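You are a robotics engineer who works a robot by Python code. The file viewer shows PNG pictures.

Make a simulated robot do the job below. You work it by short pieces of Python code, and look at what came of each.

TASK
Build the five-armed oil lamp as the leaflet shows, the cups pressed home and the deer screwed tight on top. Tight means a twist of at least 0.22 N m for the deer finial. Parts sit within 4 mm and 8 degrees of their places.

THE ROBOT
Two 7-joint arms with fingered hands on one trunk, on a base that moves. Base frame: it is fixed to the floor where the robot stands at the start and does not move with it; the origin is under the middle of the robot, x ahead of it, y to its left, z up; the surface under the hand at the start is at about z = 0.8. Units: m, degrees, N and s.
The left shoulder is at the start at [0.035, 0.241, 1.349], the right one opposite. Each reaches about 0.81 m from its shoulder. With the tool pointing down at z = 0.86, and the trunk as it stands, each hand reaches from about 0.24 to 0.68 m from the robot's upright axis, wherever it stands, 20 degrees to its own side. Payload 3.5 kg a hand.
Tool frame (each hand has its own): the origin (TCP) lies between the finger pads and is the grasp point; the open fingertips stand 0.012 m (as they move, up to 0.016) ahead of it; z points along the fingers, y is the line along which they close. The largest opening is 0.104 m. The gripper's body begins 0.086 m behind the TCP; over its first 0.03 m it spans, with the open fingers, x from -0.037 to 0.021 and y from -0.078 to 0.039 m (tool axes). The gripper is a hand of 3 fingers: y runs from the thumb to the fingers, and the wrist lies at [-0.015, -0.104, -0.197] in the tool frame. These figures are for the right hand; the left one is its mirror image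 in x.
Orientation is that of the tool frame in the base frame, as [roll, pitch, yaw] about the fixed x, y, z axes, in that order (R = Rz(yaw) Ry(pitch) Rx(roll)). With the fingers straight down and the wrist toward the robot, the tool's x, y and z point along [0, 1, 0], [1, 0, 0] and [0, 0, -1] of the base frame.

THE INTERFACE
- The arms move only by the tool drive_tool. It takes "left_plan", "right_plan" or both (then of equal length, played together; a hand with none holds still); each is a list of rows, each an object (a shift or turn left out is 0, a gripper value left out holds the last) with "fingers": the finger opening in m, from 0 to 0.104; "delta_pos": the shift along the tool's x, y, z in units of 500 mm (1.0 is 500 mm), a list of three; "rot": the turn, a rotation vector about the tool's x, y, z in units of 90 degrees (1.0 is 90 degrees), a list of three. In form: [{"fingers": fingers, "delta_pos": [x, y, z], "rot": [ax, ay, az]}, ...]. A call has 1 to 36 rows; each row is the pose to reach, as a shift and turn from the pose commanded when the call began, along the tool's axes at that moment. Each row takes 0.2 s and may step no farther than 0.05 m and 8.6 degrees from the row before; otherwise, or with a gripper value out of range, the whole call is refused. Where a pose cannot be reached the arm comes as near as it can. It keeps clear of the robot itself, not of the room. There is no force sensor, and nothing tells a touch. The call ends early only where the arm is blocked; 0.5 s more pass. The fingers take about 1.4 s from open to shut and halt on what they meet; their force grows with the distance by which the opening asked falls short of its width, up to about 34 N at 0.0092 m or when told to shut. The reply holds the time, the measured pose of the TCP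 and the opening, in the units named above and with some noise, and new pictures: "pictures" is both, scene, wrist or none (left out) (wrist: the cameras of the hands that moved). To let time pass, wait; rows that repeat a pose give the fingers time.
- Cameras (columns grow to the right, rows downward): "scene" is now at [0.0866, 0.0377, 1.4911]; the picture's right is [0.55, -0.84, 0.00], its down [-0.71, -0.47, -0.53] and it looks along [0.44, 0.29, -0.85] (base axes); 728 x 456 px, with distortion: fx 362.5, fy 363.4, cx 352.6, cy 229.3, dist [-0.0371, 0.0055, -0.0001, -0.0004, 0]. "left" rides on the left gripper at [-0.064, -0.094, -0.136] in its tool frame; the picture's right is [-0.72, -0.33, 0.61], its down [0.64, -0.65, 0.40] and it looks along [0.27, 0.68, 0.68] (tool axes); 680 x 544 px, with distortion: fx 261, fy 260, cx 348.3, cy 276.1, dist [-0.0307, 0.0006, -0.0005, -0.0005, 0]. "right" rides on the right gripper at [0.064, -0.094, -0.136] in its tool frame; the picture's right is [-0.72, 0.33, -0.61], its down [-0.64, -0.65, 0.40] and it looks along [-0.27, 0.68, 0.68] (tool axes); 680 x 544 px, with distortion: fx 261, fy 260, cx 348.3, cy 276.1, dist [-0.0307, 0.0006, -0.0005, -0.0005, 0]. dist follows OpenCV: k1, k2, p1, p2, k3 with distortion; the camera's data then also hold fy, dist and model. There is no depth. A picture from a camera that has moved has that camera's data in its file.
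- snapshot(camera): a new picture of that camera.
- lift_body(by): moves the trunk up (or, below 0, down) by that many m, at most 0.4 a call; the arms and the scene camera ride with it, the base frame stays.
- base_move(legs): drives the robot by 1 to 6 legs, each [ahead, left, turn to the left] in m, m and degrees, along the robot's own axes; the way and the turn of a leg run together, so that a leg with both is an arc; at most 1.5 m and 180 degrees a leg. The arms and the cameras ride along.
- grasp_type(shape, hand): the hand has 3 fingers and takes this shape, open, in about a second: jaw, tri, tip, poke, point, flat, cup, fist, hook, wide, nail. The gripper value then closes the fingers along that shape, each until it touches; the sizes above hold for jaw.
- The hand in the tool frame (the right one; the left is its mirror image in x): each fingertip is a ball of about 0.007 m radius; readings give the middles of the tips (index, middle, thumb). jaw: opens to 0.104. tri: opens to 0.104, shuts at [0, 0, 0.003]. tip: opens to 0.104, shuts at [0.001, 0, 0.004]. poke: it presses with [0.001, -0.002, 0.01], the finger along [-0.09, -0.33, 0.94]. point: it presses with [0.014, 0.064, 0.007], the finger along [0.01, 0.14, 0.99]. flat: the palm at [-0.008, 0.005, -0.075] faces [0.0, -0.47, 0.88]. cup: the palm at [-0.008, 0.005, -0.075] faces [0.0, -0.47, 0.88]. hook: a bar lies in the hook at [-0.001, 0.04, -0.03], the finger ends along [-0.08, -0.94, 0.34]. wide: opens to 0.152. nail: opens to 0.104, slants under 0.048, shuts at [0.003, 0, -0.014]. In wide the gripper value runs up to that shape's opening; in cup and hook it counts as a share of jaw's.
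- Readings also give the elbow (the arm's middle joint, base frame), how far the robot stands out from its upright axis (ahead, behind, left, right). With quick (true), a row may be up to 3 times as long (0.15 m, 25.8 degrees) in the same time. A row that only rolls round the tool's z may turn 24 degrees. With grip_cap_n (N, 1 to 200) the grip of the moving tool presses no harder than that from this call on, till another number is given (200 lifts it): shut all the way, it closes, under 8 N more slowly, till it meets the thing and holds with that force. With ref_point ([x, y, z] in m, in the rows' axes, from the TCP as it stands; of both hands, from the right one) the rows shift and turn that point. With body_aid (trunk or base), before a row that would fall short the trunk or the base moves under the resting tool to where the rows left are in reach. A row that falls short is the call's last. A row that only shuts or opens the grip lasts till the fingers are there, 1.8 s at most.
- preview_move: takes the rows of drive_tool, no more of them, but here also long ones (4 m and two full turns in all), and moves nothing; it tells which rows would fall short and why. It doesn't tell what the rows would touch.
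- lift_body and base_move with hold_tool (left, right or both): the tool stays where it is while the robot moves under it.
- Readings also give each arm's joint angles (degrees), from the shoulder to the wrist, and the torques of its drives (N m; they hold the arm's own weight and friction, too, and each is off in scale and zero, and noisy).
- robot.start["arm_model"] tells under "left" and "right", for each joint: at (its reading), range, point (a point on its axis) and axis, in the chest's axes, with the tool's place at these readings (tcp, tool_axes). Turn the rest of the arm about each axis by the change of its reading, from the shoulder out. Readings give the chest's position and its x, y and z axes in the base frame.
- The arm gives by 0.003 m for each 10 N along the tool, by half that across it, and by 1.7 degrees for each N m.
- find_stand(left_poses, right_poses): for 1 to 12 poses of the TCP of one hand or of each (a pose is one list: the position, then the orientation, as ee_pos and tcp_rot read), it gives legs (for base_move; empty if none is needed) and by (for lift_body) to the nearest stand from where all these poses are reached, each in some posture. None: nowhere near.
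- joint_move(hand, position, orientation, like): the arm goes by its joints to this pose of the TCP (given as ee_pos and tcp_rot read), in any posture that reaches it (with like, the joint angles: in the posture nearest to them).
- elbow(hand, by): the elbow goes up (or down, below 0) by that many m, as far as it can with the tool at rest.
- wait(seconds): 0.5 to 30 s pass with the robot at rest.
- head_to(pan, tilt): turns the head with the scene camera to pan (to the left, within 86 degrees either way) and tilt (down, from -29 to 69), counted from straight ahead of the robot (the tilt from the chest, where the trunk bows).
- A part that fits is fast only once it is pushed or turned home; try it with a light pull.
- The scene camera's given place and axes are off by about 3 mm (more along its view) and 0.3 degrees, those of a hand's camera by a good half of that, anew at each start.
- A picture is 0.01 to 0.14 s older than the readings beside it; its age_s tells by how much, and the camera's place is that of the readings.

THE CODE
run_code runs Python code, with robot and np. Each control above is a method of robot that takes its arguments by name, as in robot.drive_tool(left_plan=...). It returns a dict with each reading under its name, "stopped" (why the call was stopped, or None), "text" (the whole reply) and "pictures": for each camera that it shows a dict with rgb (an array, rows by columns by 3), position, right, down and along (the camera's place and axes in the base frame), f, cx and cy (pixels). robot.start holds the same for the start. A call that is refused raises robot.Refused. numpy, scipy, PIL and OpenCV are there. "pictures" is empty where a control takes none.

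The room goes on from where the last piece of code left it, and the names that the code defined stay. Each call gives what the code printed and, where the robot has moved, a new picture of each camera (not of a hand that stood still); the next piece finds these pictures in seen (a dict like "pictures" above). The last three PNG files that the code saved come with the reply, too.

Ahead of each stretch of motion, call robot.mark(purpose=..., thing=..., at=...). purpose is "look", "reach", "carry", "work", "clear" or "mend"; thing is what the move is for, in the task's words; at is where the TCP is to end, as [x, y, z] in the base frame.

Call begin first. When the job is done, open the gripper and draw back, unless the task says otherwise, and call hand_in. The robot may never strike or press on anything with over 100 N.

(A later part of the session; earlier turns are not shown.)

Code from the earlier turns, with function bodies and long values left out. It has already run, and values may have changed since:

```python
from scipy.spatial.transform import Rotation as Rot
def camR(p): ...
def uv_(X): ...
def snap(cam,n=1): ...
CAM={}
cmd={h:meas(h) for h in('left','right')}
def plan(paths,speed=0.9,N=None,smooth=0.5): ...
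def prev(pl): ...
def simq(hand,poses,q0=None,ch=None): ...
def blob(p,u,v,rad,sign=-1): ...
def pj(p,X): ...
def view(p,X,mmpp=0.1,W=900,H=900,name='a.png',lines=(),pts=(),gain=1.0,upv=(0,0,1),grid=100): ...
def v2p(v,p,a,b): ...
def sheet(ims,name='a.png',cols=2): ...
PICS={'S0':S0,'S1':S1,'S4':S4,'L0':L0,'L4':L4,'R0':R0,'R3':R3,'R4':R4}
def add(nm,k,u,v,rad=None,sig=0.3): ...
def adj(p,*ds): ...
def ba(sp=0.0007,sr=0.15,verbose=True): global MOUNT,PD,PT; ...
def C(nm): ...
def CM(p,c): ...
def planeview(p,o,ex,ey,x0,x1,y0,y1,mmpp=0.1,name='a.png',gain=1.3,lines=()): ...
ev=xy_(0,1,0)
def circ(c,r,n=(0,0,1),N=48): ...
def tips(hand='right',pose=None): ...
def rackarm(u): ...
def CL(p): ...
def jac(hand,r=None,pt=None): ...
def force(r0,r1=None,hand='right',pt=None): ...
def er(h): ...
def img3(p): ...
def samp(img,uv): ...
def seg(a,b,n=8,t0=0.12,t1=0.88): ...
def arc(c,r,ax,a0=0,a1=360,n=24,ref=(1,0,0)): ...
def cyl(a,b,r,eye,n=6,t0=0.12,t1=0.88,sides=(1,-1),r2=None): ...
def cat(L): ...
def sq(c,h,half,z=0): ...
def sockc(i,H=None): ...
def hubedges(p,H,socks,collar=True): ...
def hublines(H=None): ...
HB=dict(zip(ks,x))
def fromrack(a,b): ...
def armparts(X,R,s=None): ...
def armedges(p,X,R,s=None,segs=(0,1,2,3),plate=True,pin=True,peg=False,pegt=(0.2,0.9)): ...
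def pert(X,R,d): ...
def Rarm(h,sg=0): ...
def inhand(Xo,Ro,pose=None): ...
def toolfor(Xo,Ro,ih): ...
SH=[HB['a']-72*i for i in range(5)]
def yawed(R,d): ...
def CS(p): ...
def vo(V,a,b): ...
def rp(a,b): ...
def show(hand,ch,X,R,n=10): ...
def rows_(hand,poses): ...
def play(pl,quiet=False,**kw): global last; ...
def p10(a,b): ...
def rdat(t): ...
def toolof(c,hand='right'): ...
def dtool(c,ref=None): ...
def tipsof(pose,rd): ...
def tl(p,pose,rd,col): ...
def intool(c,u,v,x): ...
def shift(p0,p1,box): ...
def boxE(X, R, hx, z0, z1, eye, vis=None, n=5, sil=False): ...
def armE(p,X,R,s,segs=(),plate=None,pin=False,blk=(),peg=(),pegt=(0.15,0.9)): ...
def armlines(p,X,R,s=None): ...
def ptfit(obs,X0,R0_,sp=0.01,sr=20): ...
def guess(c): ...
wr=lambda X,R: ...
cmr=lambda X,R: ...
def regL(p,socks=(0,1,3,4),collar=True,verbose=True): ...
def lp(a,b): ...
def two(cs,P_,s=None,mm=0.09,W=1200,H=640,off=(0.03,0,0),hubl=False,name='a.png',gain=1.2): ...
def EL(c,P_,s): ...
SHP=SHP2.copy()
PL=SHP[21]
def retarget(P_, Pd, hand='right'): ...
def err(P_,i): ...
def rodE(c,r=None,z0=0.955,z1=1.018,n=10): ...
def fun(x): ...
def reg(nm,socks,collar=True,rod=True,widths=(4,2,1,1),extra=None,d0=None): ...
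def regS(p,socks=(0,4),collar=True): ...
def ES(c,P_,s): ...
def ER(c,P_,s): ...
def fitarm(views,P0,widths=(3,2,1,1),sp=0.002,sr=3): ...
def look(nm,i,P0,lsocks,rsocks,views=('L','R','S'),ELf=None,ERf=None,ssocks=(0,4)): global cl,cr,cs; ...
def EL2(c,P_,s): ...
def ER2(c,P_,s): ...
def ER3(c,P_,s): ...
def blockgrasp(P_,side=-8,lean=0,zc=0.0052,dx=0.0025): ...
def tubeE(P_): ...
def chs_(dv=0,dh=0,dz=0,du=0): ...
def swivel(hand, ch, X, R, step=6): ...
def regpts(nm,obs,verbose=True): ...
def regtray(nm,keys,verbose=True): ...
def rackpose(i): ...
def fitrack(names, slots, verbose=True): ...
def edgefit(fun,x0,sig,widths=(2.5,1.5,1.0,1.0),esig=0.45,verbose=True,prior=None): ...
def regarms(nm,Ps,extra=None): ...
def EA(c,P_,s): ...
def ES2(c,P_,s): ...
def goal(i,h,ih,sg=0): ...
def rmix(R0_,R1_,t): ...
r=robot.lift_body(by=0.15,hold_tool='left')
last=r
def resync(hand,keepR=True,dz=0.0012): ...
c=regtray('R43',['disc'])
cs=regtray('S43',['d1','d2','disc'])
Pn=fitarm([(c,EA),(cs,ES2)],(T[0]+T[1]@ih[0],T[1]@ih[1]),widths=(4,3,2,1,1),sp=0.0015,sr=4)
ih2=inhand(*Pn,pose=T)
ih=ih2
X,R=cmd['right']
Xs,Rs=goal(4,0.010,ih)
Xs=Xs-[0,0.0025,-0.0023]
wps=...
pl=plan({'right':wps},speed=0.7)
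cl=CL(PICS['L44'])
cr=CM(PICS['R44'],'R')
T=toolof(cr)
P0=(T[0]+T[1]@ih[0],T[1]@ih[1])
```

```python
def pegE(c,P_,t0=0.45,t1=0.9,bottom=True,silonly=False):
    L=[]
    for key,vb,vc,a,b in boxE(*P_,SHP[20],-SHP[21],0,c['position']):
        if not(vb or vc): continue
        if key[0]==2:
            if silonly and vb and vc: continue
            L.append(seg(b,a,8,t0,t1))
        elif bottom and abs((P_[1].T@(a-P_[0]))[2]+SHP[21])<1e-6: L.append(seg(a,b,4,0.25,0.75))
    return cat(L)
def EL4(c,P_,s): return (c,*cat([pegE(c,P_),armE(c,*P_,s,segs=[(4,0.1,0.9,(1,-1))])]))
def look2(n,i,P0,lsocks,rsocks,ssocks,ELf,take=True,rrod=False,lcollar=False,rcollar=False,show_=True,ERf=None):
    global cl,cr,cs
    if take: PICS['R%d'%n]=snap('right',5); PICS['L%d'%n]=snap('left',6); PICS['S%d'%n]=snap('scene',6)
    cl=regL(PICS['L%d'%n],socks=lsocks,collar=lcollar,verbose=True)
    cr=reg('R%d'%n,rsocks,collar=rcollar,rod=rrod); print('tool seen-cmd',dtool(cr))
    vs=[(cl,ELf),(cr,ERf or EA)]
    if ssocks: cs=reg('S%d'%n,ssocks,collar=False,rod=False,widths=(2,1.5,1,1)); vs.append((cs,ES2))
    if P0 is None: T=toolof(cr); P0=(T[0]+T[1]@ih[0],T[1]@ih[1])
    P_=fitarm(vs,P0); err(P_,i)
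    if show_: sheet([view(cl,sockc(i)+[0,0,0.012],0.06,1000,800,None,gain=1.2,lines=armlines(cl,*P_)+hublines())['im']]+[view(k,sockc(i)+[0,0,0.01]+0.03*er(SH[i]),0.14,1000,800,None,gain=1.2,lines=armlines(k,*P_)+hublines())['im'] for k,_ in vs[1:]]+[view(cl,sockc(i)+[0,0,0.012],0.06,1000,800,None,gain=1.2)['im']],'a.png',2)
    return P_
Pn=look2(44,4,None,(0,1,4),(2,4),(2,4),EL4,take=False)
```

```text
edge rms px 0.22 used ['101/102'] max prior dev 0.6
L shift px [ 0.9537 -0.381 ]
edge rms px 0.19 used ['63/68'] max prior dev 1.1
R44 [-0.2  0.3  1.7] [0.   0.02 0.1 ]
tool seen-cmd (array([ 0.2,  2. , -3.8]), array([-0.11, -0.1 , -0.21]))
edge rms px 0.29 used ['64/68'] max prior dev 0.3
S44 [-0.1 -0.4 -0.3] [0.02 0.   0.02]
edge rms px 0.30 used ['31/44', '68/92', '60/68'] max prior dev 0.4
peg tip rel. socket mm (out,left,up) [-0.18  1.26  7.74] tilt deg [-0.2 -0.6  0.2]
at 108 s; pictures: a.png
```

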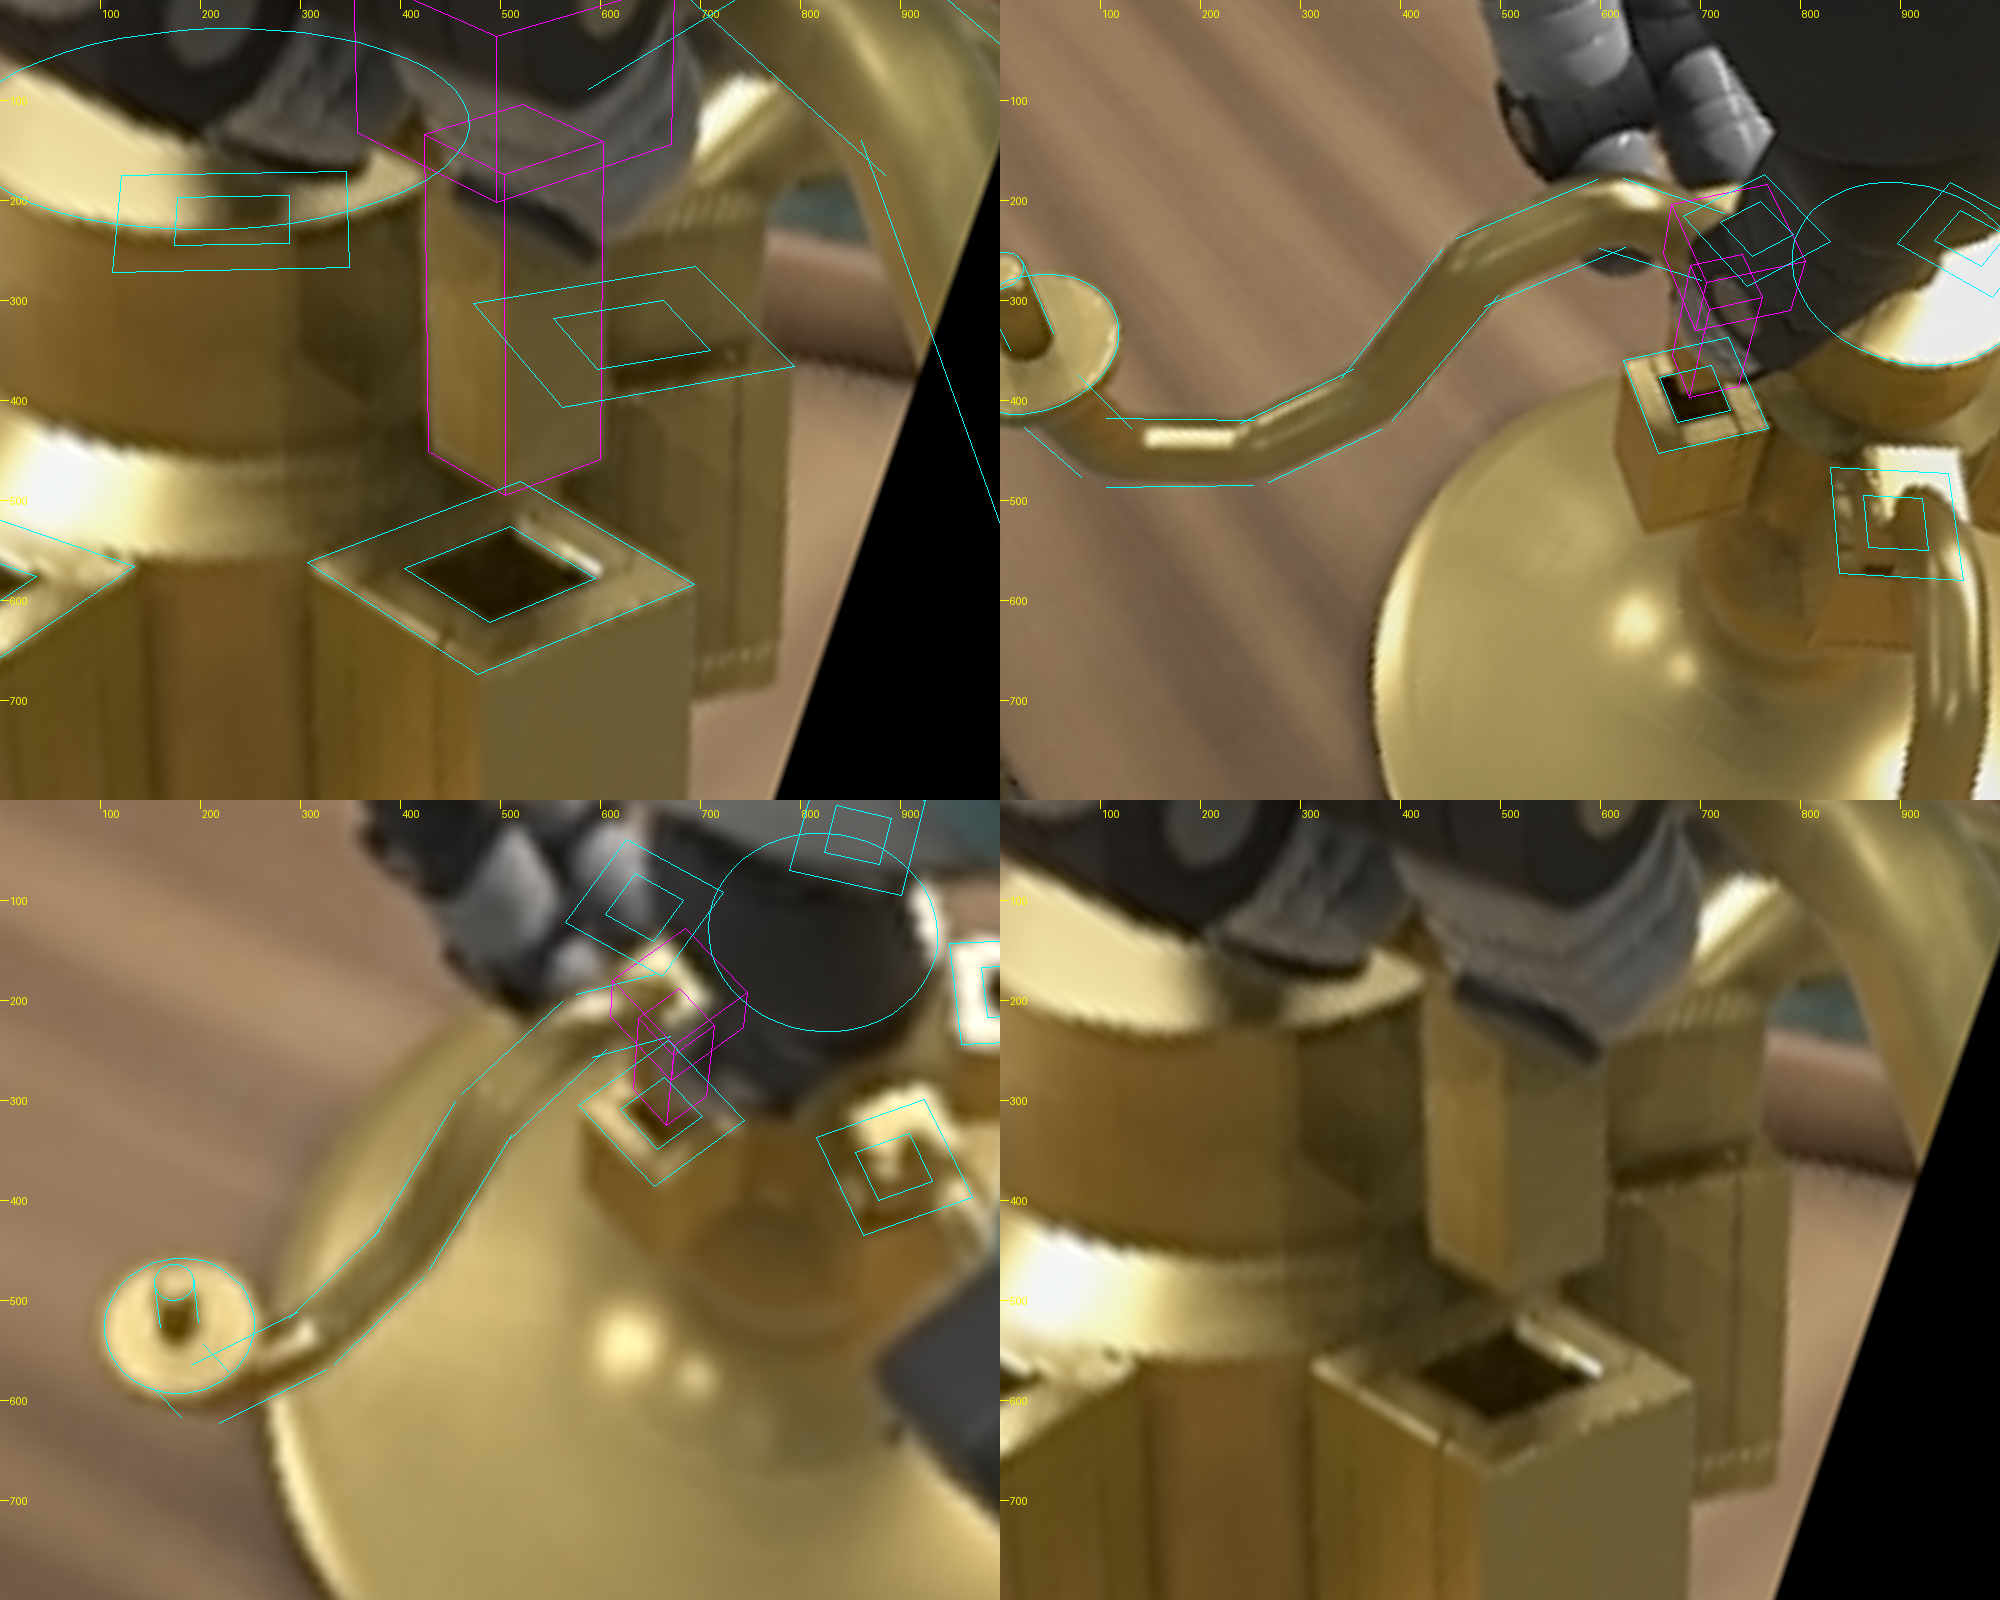

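```python
Pd=(sockc(4)+[0,0,PL+0.0015],Rarm(SH[4],0))
Xn,Rn=retarget(Pn,Pd); play(plan({'right':[(Xn,Rn,0)]},N=2))
Pn=look2(45,4,Pd,(0,1,4),(2,4),(2,4),EL4)
```

```text
right pos [0.2885 0.3855 0.9651] meas-cmd mm [-0.3 -0.6 -1.3] rot [-0.2   0.18 -0.05] w 0.009 q [14.9, 23.1, -36.4, 119.9, 22.5, -78.6, 3.7] tq [7.42, 0.61, 3.62, 4.02, -0.02, 0.77, -0.02] elbow [0.3427, 0.0252, 1.0759]
t 109.1 chest [0.0028, 0.1381, 1.3511] stopped None
edge rms px 0.23 used ['95/102'] max prior dev 0.5
L shift px [ 0.9066 -0.3444]
edge rms px 0.25 used ['63/68'] max prior dev 1.5
R45 [-2.  -0.   2.3] [ 0.01 -0.04  0.14]
tool seen-cmd (array([-0.1,  1.5, -2.1]), array([-0.13,  0.2 , -0.  ]))
edge rms px 0.32 used ['54/68'] max prior dev 0.2
S45 [ 0.1 -0.2 -0.1] [0.01 0.01 0.01]
edge rms px 0.30 used ['33/44', '64/92', '63/68'] max prior dev 0.6
peg tip rel. socket mm (out,left,up) [0.59 0.23 2.61] tilt deg [ 0.8 -0.5  0.8]
at 109 s; pictures: scene, right, a.png
```

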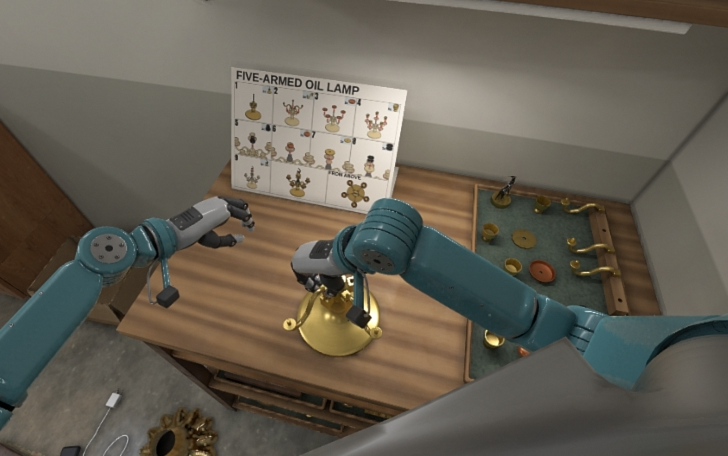

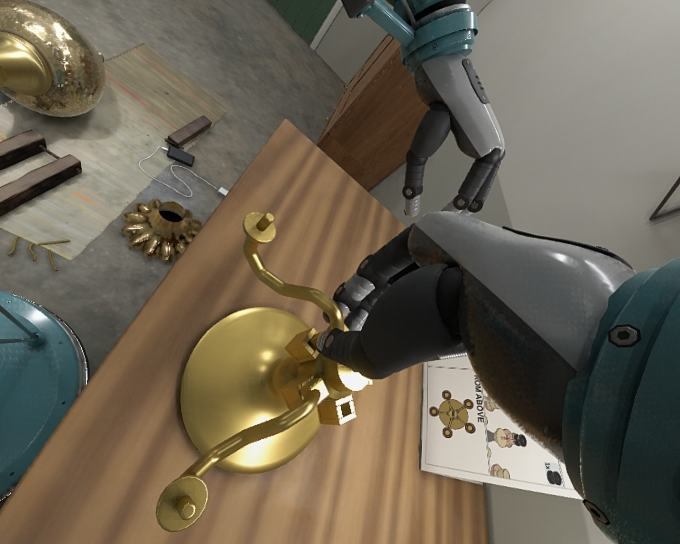

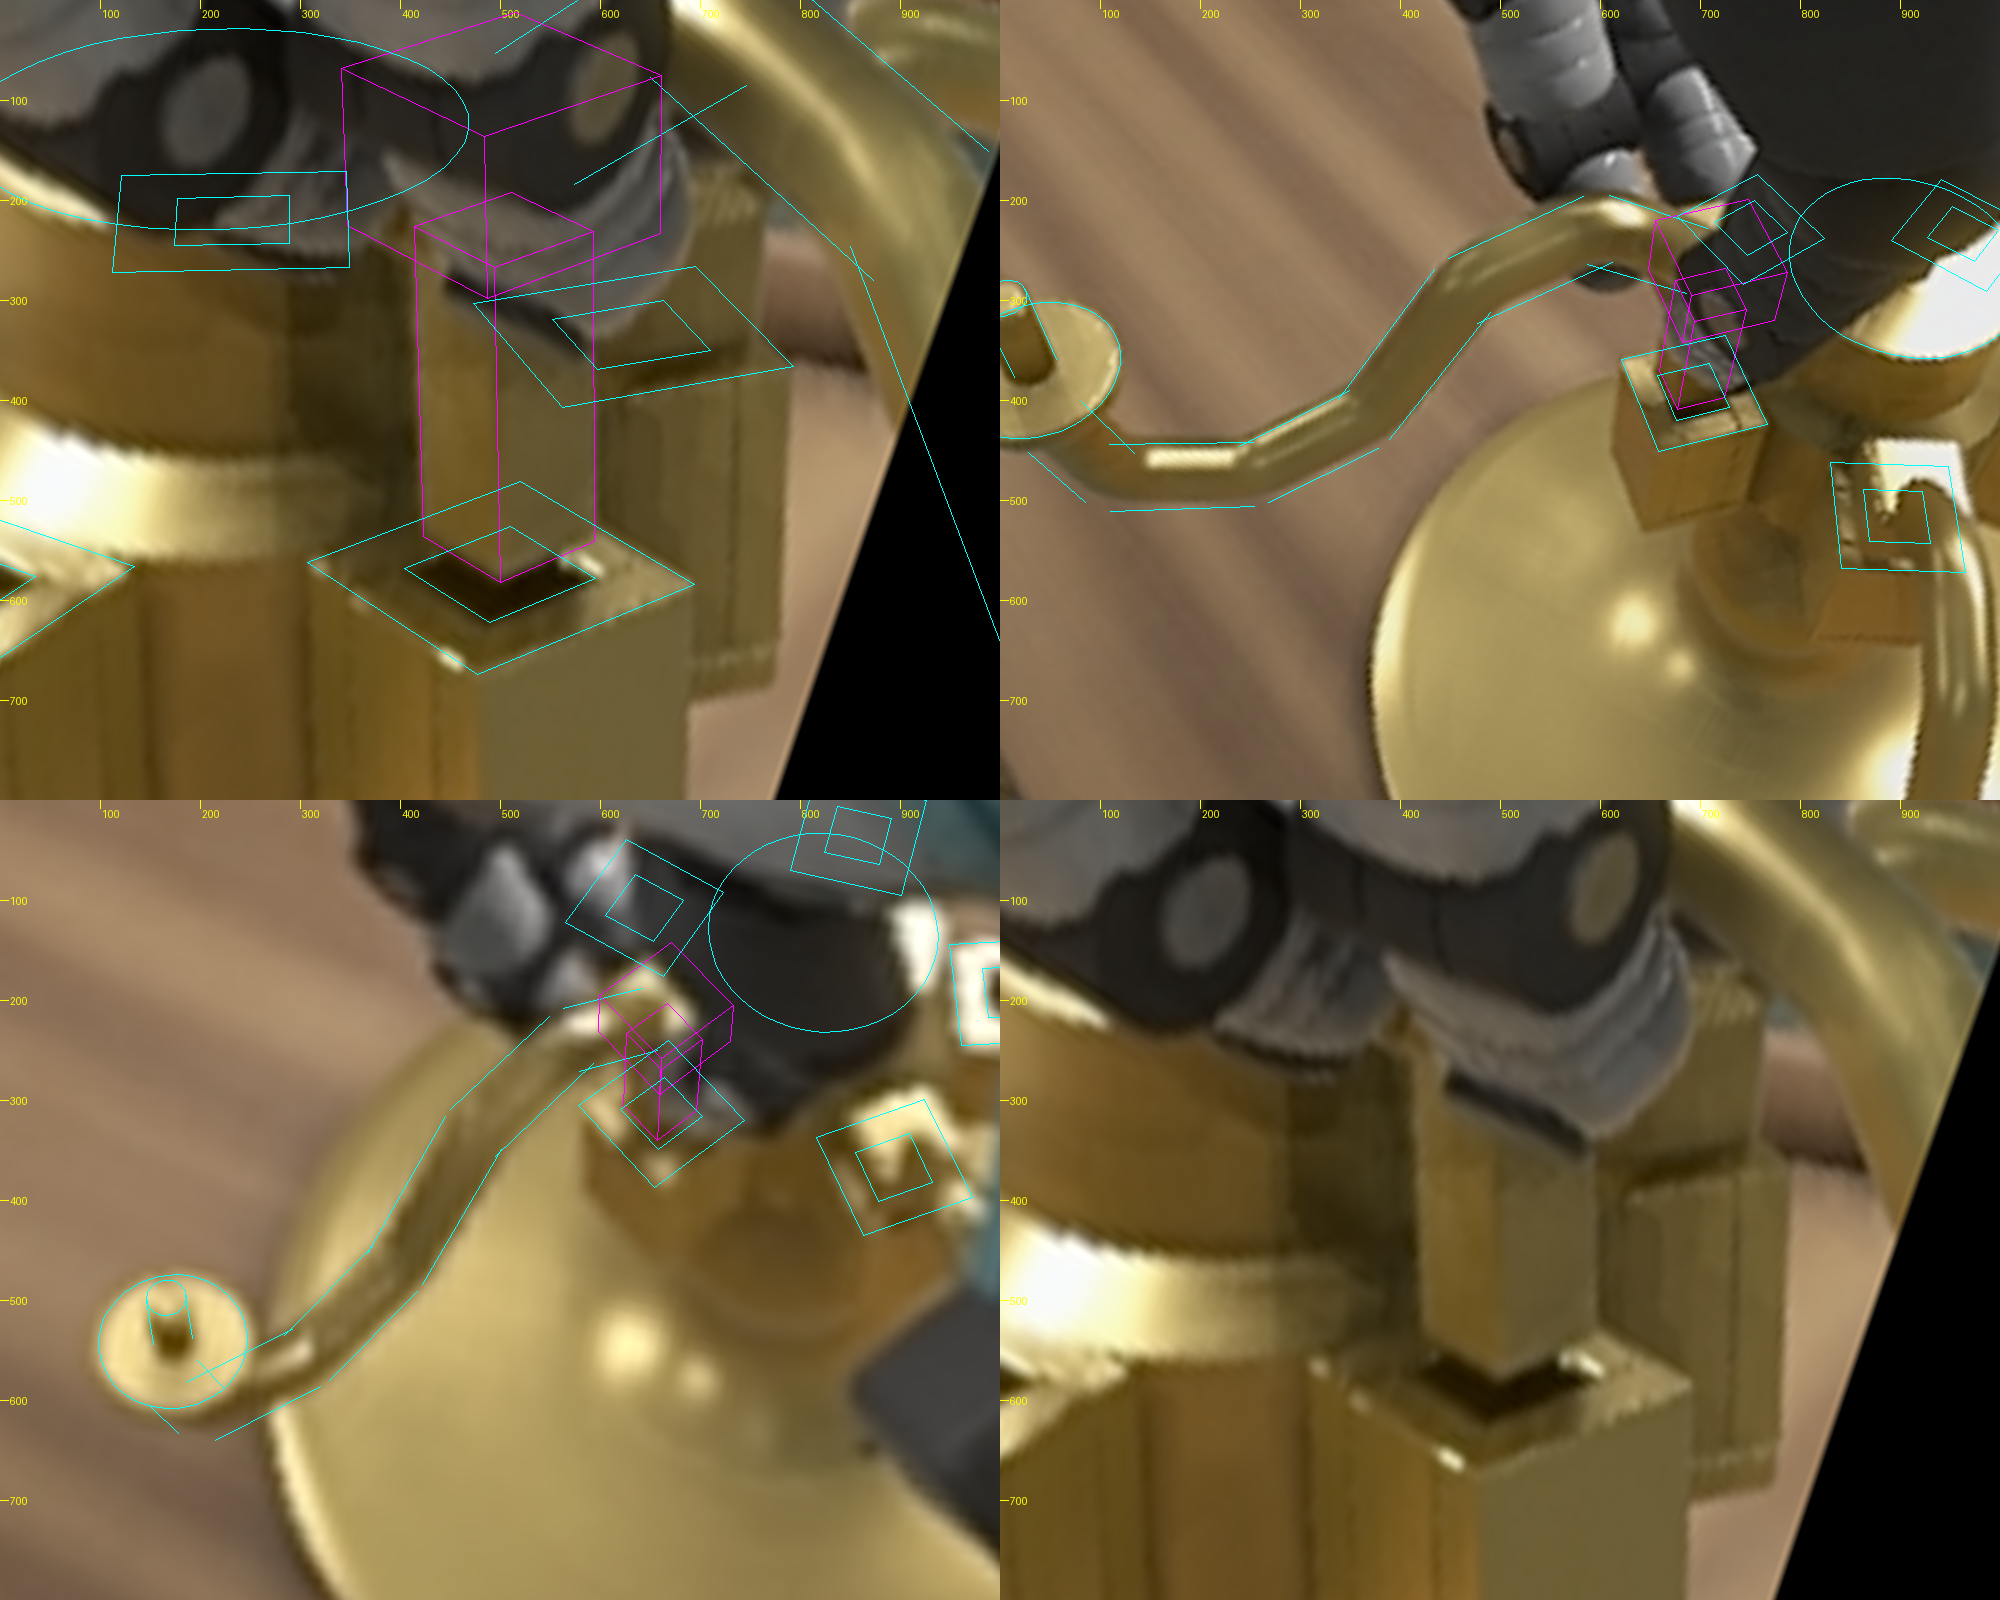

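```python
r0=last
X,R=cmd['right']; Rs=Rarm(SH[4]); Xa=X-Rs@np.array([0.0005,0.00025,0])
play({'right':[(Xa+[0,0,-0.0008],R,0),(Xa+[0,0,-0.003],R,0),(Xa+[0,0,-0.006],R,0)]}); F=force(r0)[0]; print(F)
if F[2]<2.5:
    play(plan({'right':[(Xa+[0,0,-0.018],R,0)]},N=4)); print(force(r0)[0])
Pn=look2(46,4,(Pn[0]+cmd['right'][0]-X,Pn[1]),(0,1),(2,),(2,),lambda c,P_,s:(c,*armE(c,*P_,s,segs=[(4,0.1,0.9,(1,-1))])),rcollar=False)
```

```text
right pos [0.2895 0.3859 0.9619] meas-cmd mm [ 0.2 -0.4  1.5] rot [-0.09  0.09 -0.04] w 0.0092 q [14.8, 23.1, -36.5, 119.1, 22.5, -77.7, 3.3] tq [5.6, 1.72, 3.4, 2.74, 0.02, 0.62, -0.13] elbow [0.3414, 0.0232, 1.0758]
t 110.0 chest [0.0025, 0.1378, 1.3512] stopped None
[ 0.0053 -1.1197  4.175 ]
edge rms px 0.22 used ['68/68'] max prior dev 0.5
L shift px [ 0.7056 -0.0618]
edge rms px 0.23 used ['27/34'] max prior dev 1.5
R46 [-0.8  2.3 -0. ] [-0.05 -0.02  0.02]
tool seen-cmd (array([ 3.8,  0. , -0. ]), array([-0.18,  0.01, -0.07]))
edge rms px 0.26 used ['27/34'] max prior dev 0.1
S46 [-0.1 -0.1  0. ] [ 0.01 -0.    0.  ]
edge rms px 0.36 used ['6/12', '41/92', '59/68'] max prior dev 1.8
peg tip rel. socket mm (out,left,up) [-3.95  0.56 -0.17] tilt deg [-0.8  4.9 -2.6]
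at 110 s; pictures: scene, right, a.png
```

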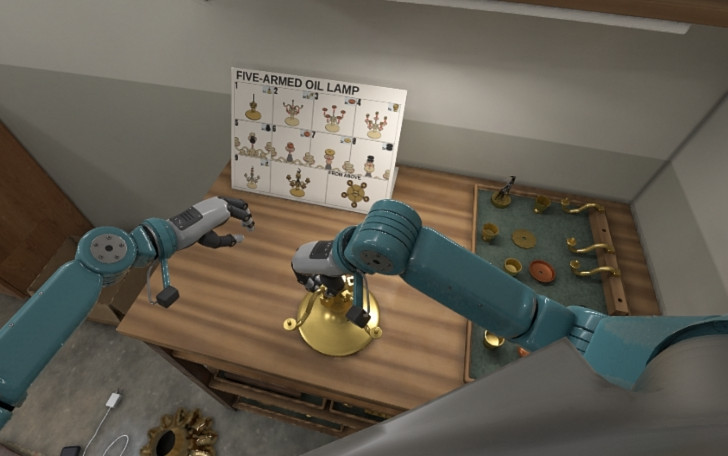

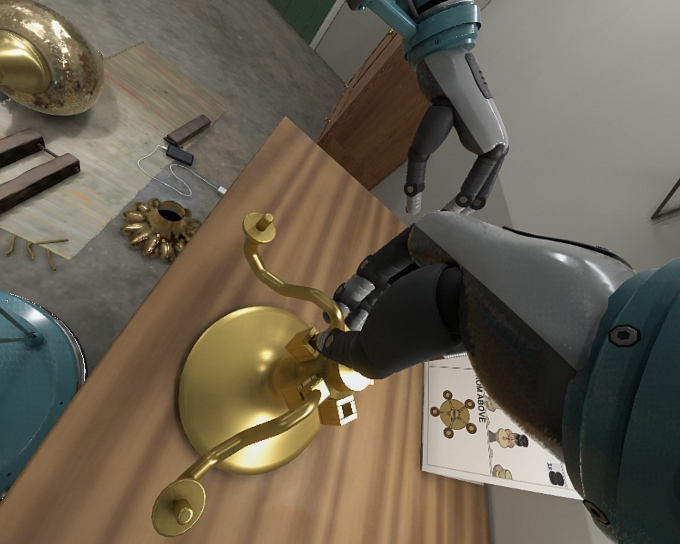

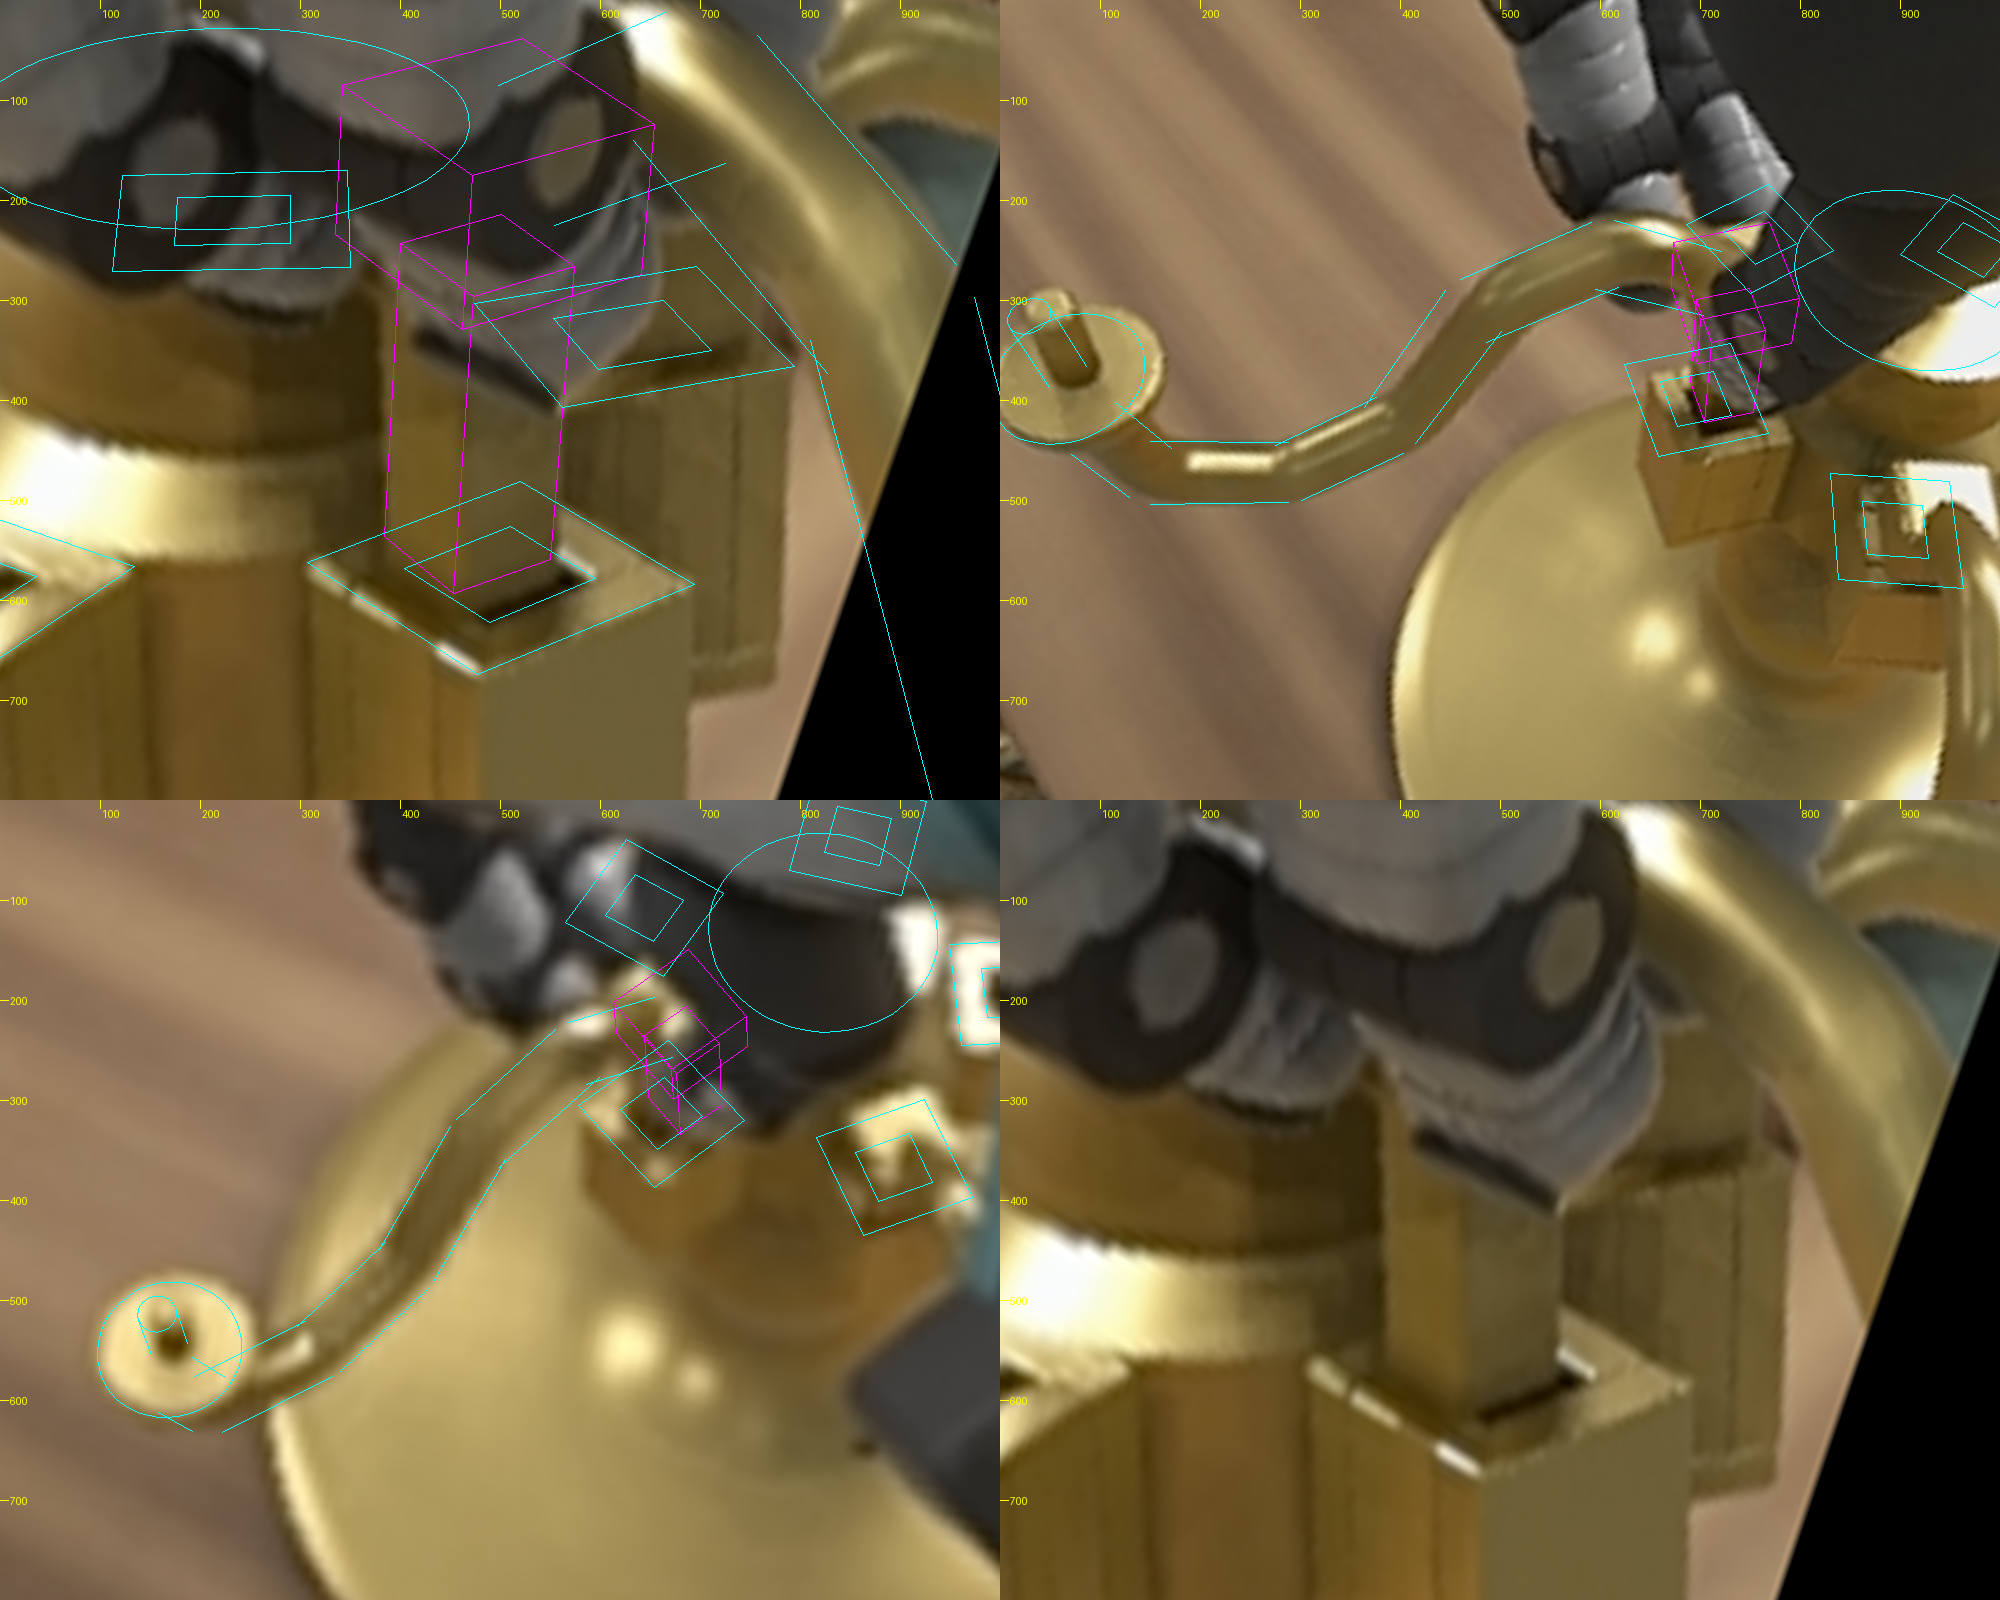

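```python
def regmulti(nm,socks,collar=False,rod=False,extra=None,span=0.002,widths=(2,1.5,1,1)):
    # coarse search over image shift first, then the edge fit
    c0_=CM(PICS[nm],nm[0]); best=None
    def E(c):
        L=[hubedges(c,HB,socks,collar=collar)] if (socks or collar) else []
        if rod: L.append(rodE(c))
        if extra: L+=list(extra(c))
        return cat(L)
    Pn_,T_=E(c0_); uv=pj(c0_,Pn_); t=pj(c0_,Pn_+1e-4*T_)-uv; t/=np.linalg.norm(t,axis=1)[:,None]; n=np.c_[-t[:,1],t[:,0]]
    im=np.sqrt(np.clip(img3(c0_),0,None))*16; dist=np.mean((Pn_-c0_['position'])@c0_['along'])
    m=span*2/dist*c0_['f']
    for a in np.arange(-m,m+.01,0.4):
        for b in np.arange(-m,m+.01,0.4):
            q=(uv+[a,b])[:,None,:]; g=np.linalg.norm(samp(im,q+0.6*n[:,None,:])-samp(im,q-0.6*n[:,None,:]),axis=2); s=np.minimum(g,40).mean()
            if best is None or s>best[0]: best=(s,a,b)
    d0=np.r_[-best[1]*dist/c0_['f'],-best[2]*dist/c0_['f'],0,0,0,0]
    d,sd=edgefit(lambda x:[(adj(c0_,x),*E(adj(c0_,x)))],d0,np.array([0.0015]*3+[np.radians(0.12)]*3),widths=widths,prior=np.zeros(6)); PD[nm]=d; print(nm,(d[:3]*1000).round(1),np.degrees(d[3:]).round(2)); return C(nm)
def look2(n,i,P0,lsocks,rsocks,ssocks,ELf,take=True,rrod=False,lcollar=False,rcollar=False,show_=True,ERf=None,rextra=None):
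    global cl,cr,cs,ih
    if take: PICS['R%d'%n]=snap('right',5); PICS['L%d'%n]=snap('left',6); PICS['S%d'%n]=snap('scene',6)
    cl=regL(PICS['L%d'%n],socks=lsocks,collar=lcollar,verbose=True)
    cr=regmulti('R%d'%n,rsocks,collar=rcollar,rod=rrod,extra=rextra); print('tool seen-cmd',dtool(cr))
    vs=[(cr,ERf or EA)]
    if ssocks: cs=reg('S%d'%n,ssocks,collar=False,rod=False,widths=(2,1.5,1,1)); vs.append((cs,ES2))
    T=toolof(cr)
    if P0 is None: P0=(T[0]+T[1]@ih[0],T[1]@ih[1])
    P_=fitarm(([(cl,ELf)] if ELf else [])+vs,P0); err(P_,i); ih=inhand(*P_,pose=T); print('in hand',(ih[0]*1000).round(1),Rot.from_matrix(ih[1]).as_euler('xyz',degrees=True).round(1))
    if show_: sheet([view(cl,sockc(i)+[0,0,0.012],0.06,1000,800,None,gain=1.2,lines=armlines(cl,*P_)+hublines())['im']]+[view(k,sockc(i)+[0,0,0.01]+0.03*er(SH[i]),0.14,1000,800,None,gain=1.2,lines=armlines(k,*P_)+hublines())['im'] for k,_ in vs]+[view(cl,sockc(i)+[0,0,0.012],0.06,1000,800,None,gain=1.2)['im']],'a.png',2)
    return P_
Pn=look2(45,4,None,(0,1,4),(2,4),(2,4),EL4,take=False,show_=False)
Pn=look2(46,4,None,(0,1,4),(2,4),(2,4),EL4,take=False)
```

```text
edge rms px 0.23 used ['95/102'] max prior dev 0.5
L shift px [ 0.9066 -0.3444]
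edge rms px 0.25 used ['63/68'] max prior dev 1.6
R45 [-2.  -0.   2.3] [ 0.01 -0.04  0.14]
tool seen-cmd (array([-0.6,  1.3,  3.9]), array([-0.13,  0.19,  0.  ]))
edge rms px 0.32 used ['54/68'] max prior dev 0.2
S45 [ 0.1 -0.2 -0.1] [0.01 0.01 0.01]
edge rms px 0.29 used ['32/44', '64/92', '63/68'] max prior dev 0.7
peg tip rel. socket mm (out,left,up) [0.55 0.21 2.63] tilt deg [ 0.5 -0.4  0.6]
in hand [-4.9  0.1 12.3] [179.6   4.   10.2]
edge rms px 0.27 used ['94/102'] max prior dev 0.5
L shift px [ 0.7076 -0.029 ]
edge rms px 0.26 used ['63/68'] max prior dev 1.1
R46 [-1.6 -0.8  1.6] [ 0.03 -0.04  0.03]
tool seen-cmd (array([ 1.1,  2.8, -0.6]), array([-0.13,  0.07, -0.02]))
edge rms px 0.34 used ['56/68'] max prior dev 0.2
S46 [ 0.1 -0.1 -0.1] [ 0.01  0.   -0.03]
edge rms px 0.31 used ['27/44', '67/92', '63/68'] max prior dev 0.4
peg tip rel. socket mm (out,left,up) [-0.91 -1.24 -1.11] tilt deg [ 0.5 -0.5  1.2]
in hand [-4.8 -0.  11.6] [179.5   4.1   9.6]
at 110 s; pictures: a.png
```

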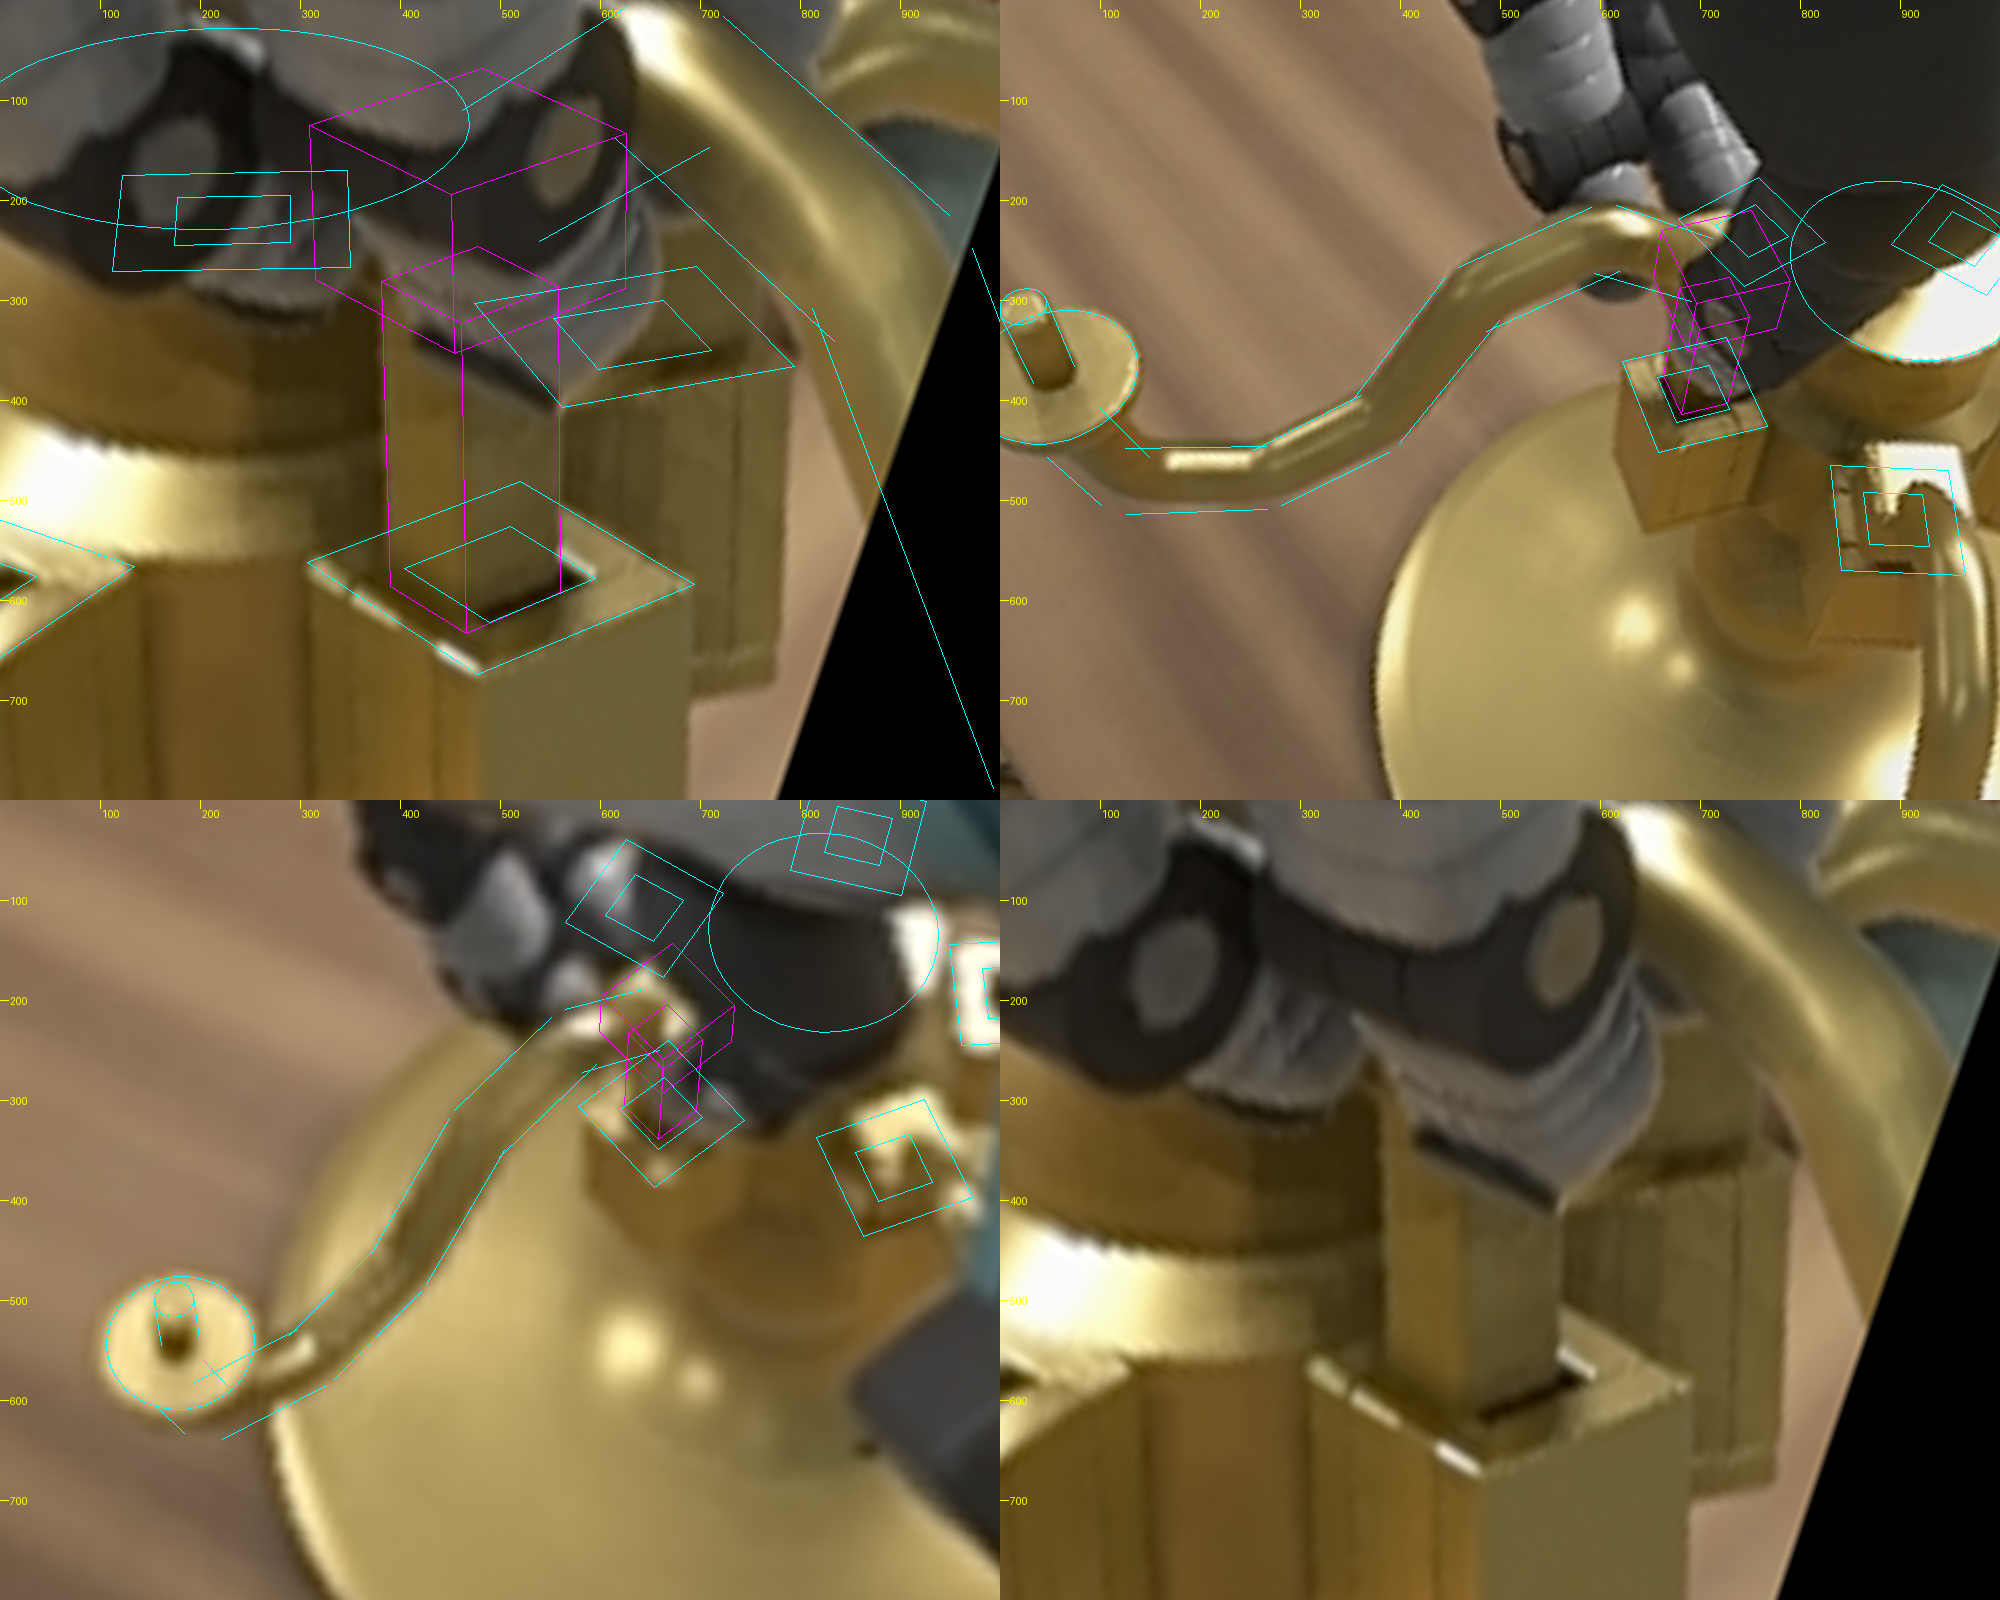

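```python
X,R=cmd['right']; Xa=X+Rs@np.array([0.001,0.001,0])
play({'right':[(X*0.7+Xa*0.3+[0,0,0.002],R,0),(Xa+[0,0,0.002],R,0),(Xa+[0,0,0.0005],R,0)]}); F=force(r0)[0]; print(F)
Pn=look2(47,4,None,(0,1,4),(2,4),(2,4),lambda c,P_,s:(c,*cat([pegE(c,P_,0.45,0.8,bottom=False),armE(c,*P_,s,segs=[(4,0.1,0.9,(1,-1))])])))
```

```text
right pos [0.2879 0.3855 0.9619] meas-cmd mm [-0.4  0.1  1. ] rot [-0.19  0.08 -0.05] w 0.0092 q [14.6, 23.1, -36.6, 119.3, 22.2, -77.9, 3.5] tq [6.39, 1.32, 3.48, 3.02, 0.19, 0.66, -0.1] elbow [0.3396, 0.0245, 1.0781]
t 110.9 chest [0.0026, 0.1379, 1.3512] stopped None
[ 0.6064 -0.5456  2.8057]
edge rms px 0.26 used ['94/102'] max prior dev 0.6
L shift px [ 0.8022 -0.1325]
edge rms px 0.20 used ['57/68'] max prior dev 1.6
R47 [-2.5 -0.4  2.1] [ 0.02 -0.04  0.12]
tool seen-cmd (array([ 0.7,  2.7, -1.1]), array([-0.13,  0.09, -0.05]))
edge rms px 0.29 used ['56/68'] max prior dev 0.3
S47 [ 0.2 -0.2  0.3] [ 0.02  0.01 -0.04]
edge rms px 0.34 used ['22/36', '71/92', '62/68'] max prior dev 0.7
peg tip rel. socket mm (out,left,up) [-0.67 -1.31 -1.09] tilt deg [-1.8  1.2  0.8]
in hand [-5.4  0.2 11.6] [177.3   2.4  10. ]
at 111 s; pictures: scene, a.png
```

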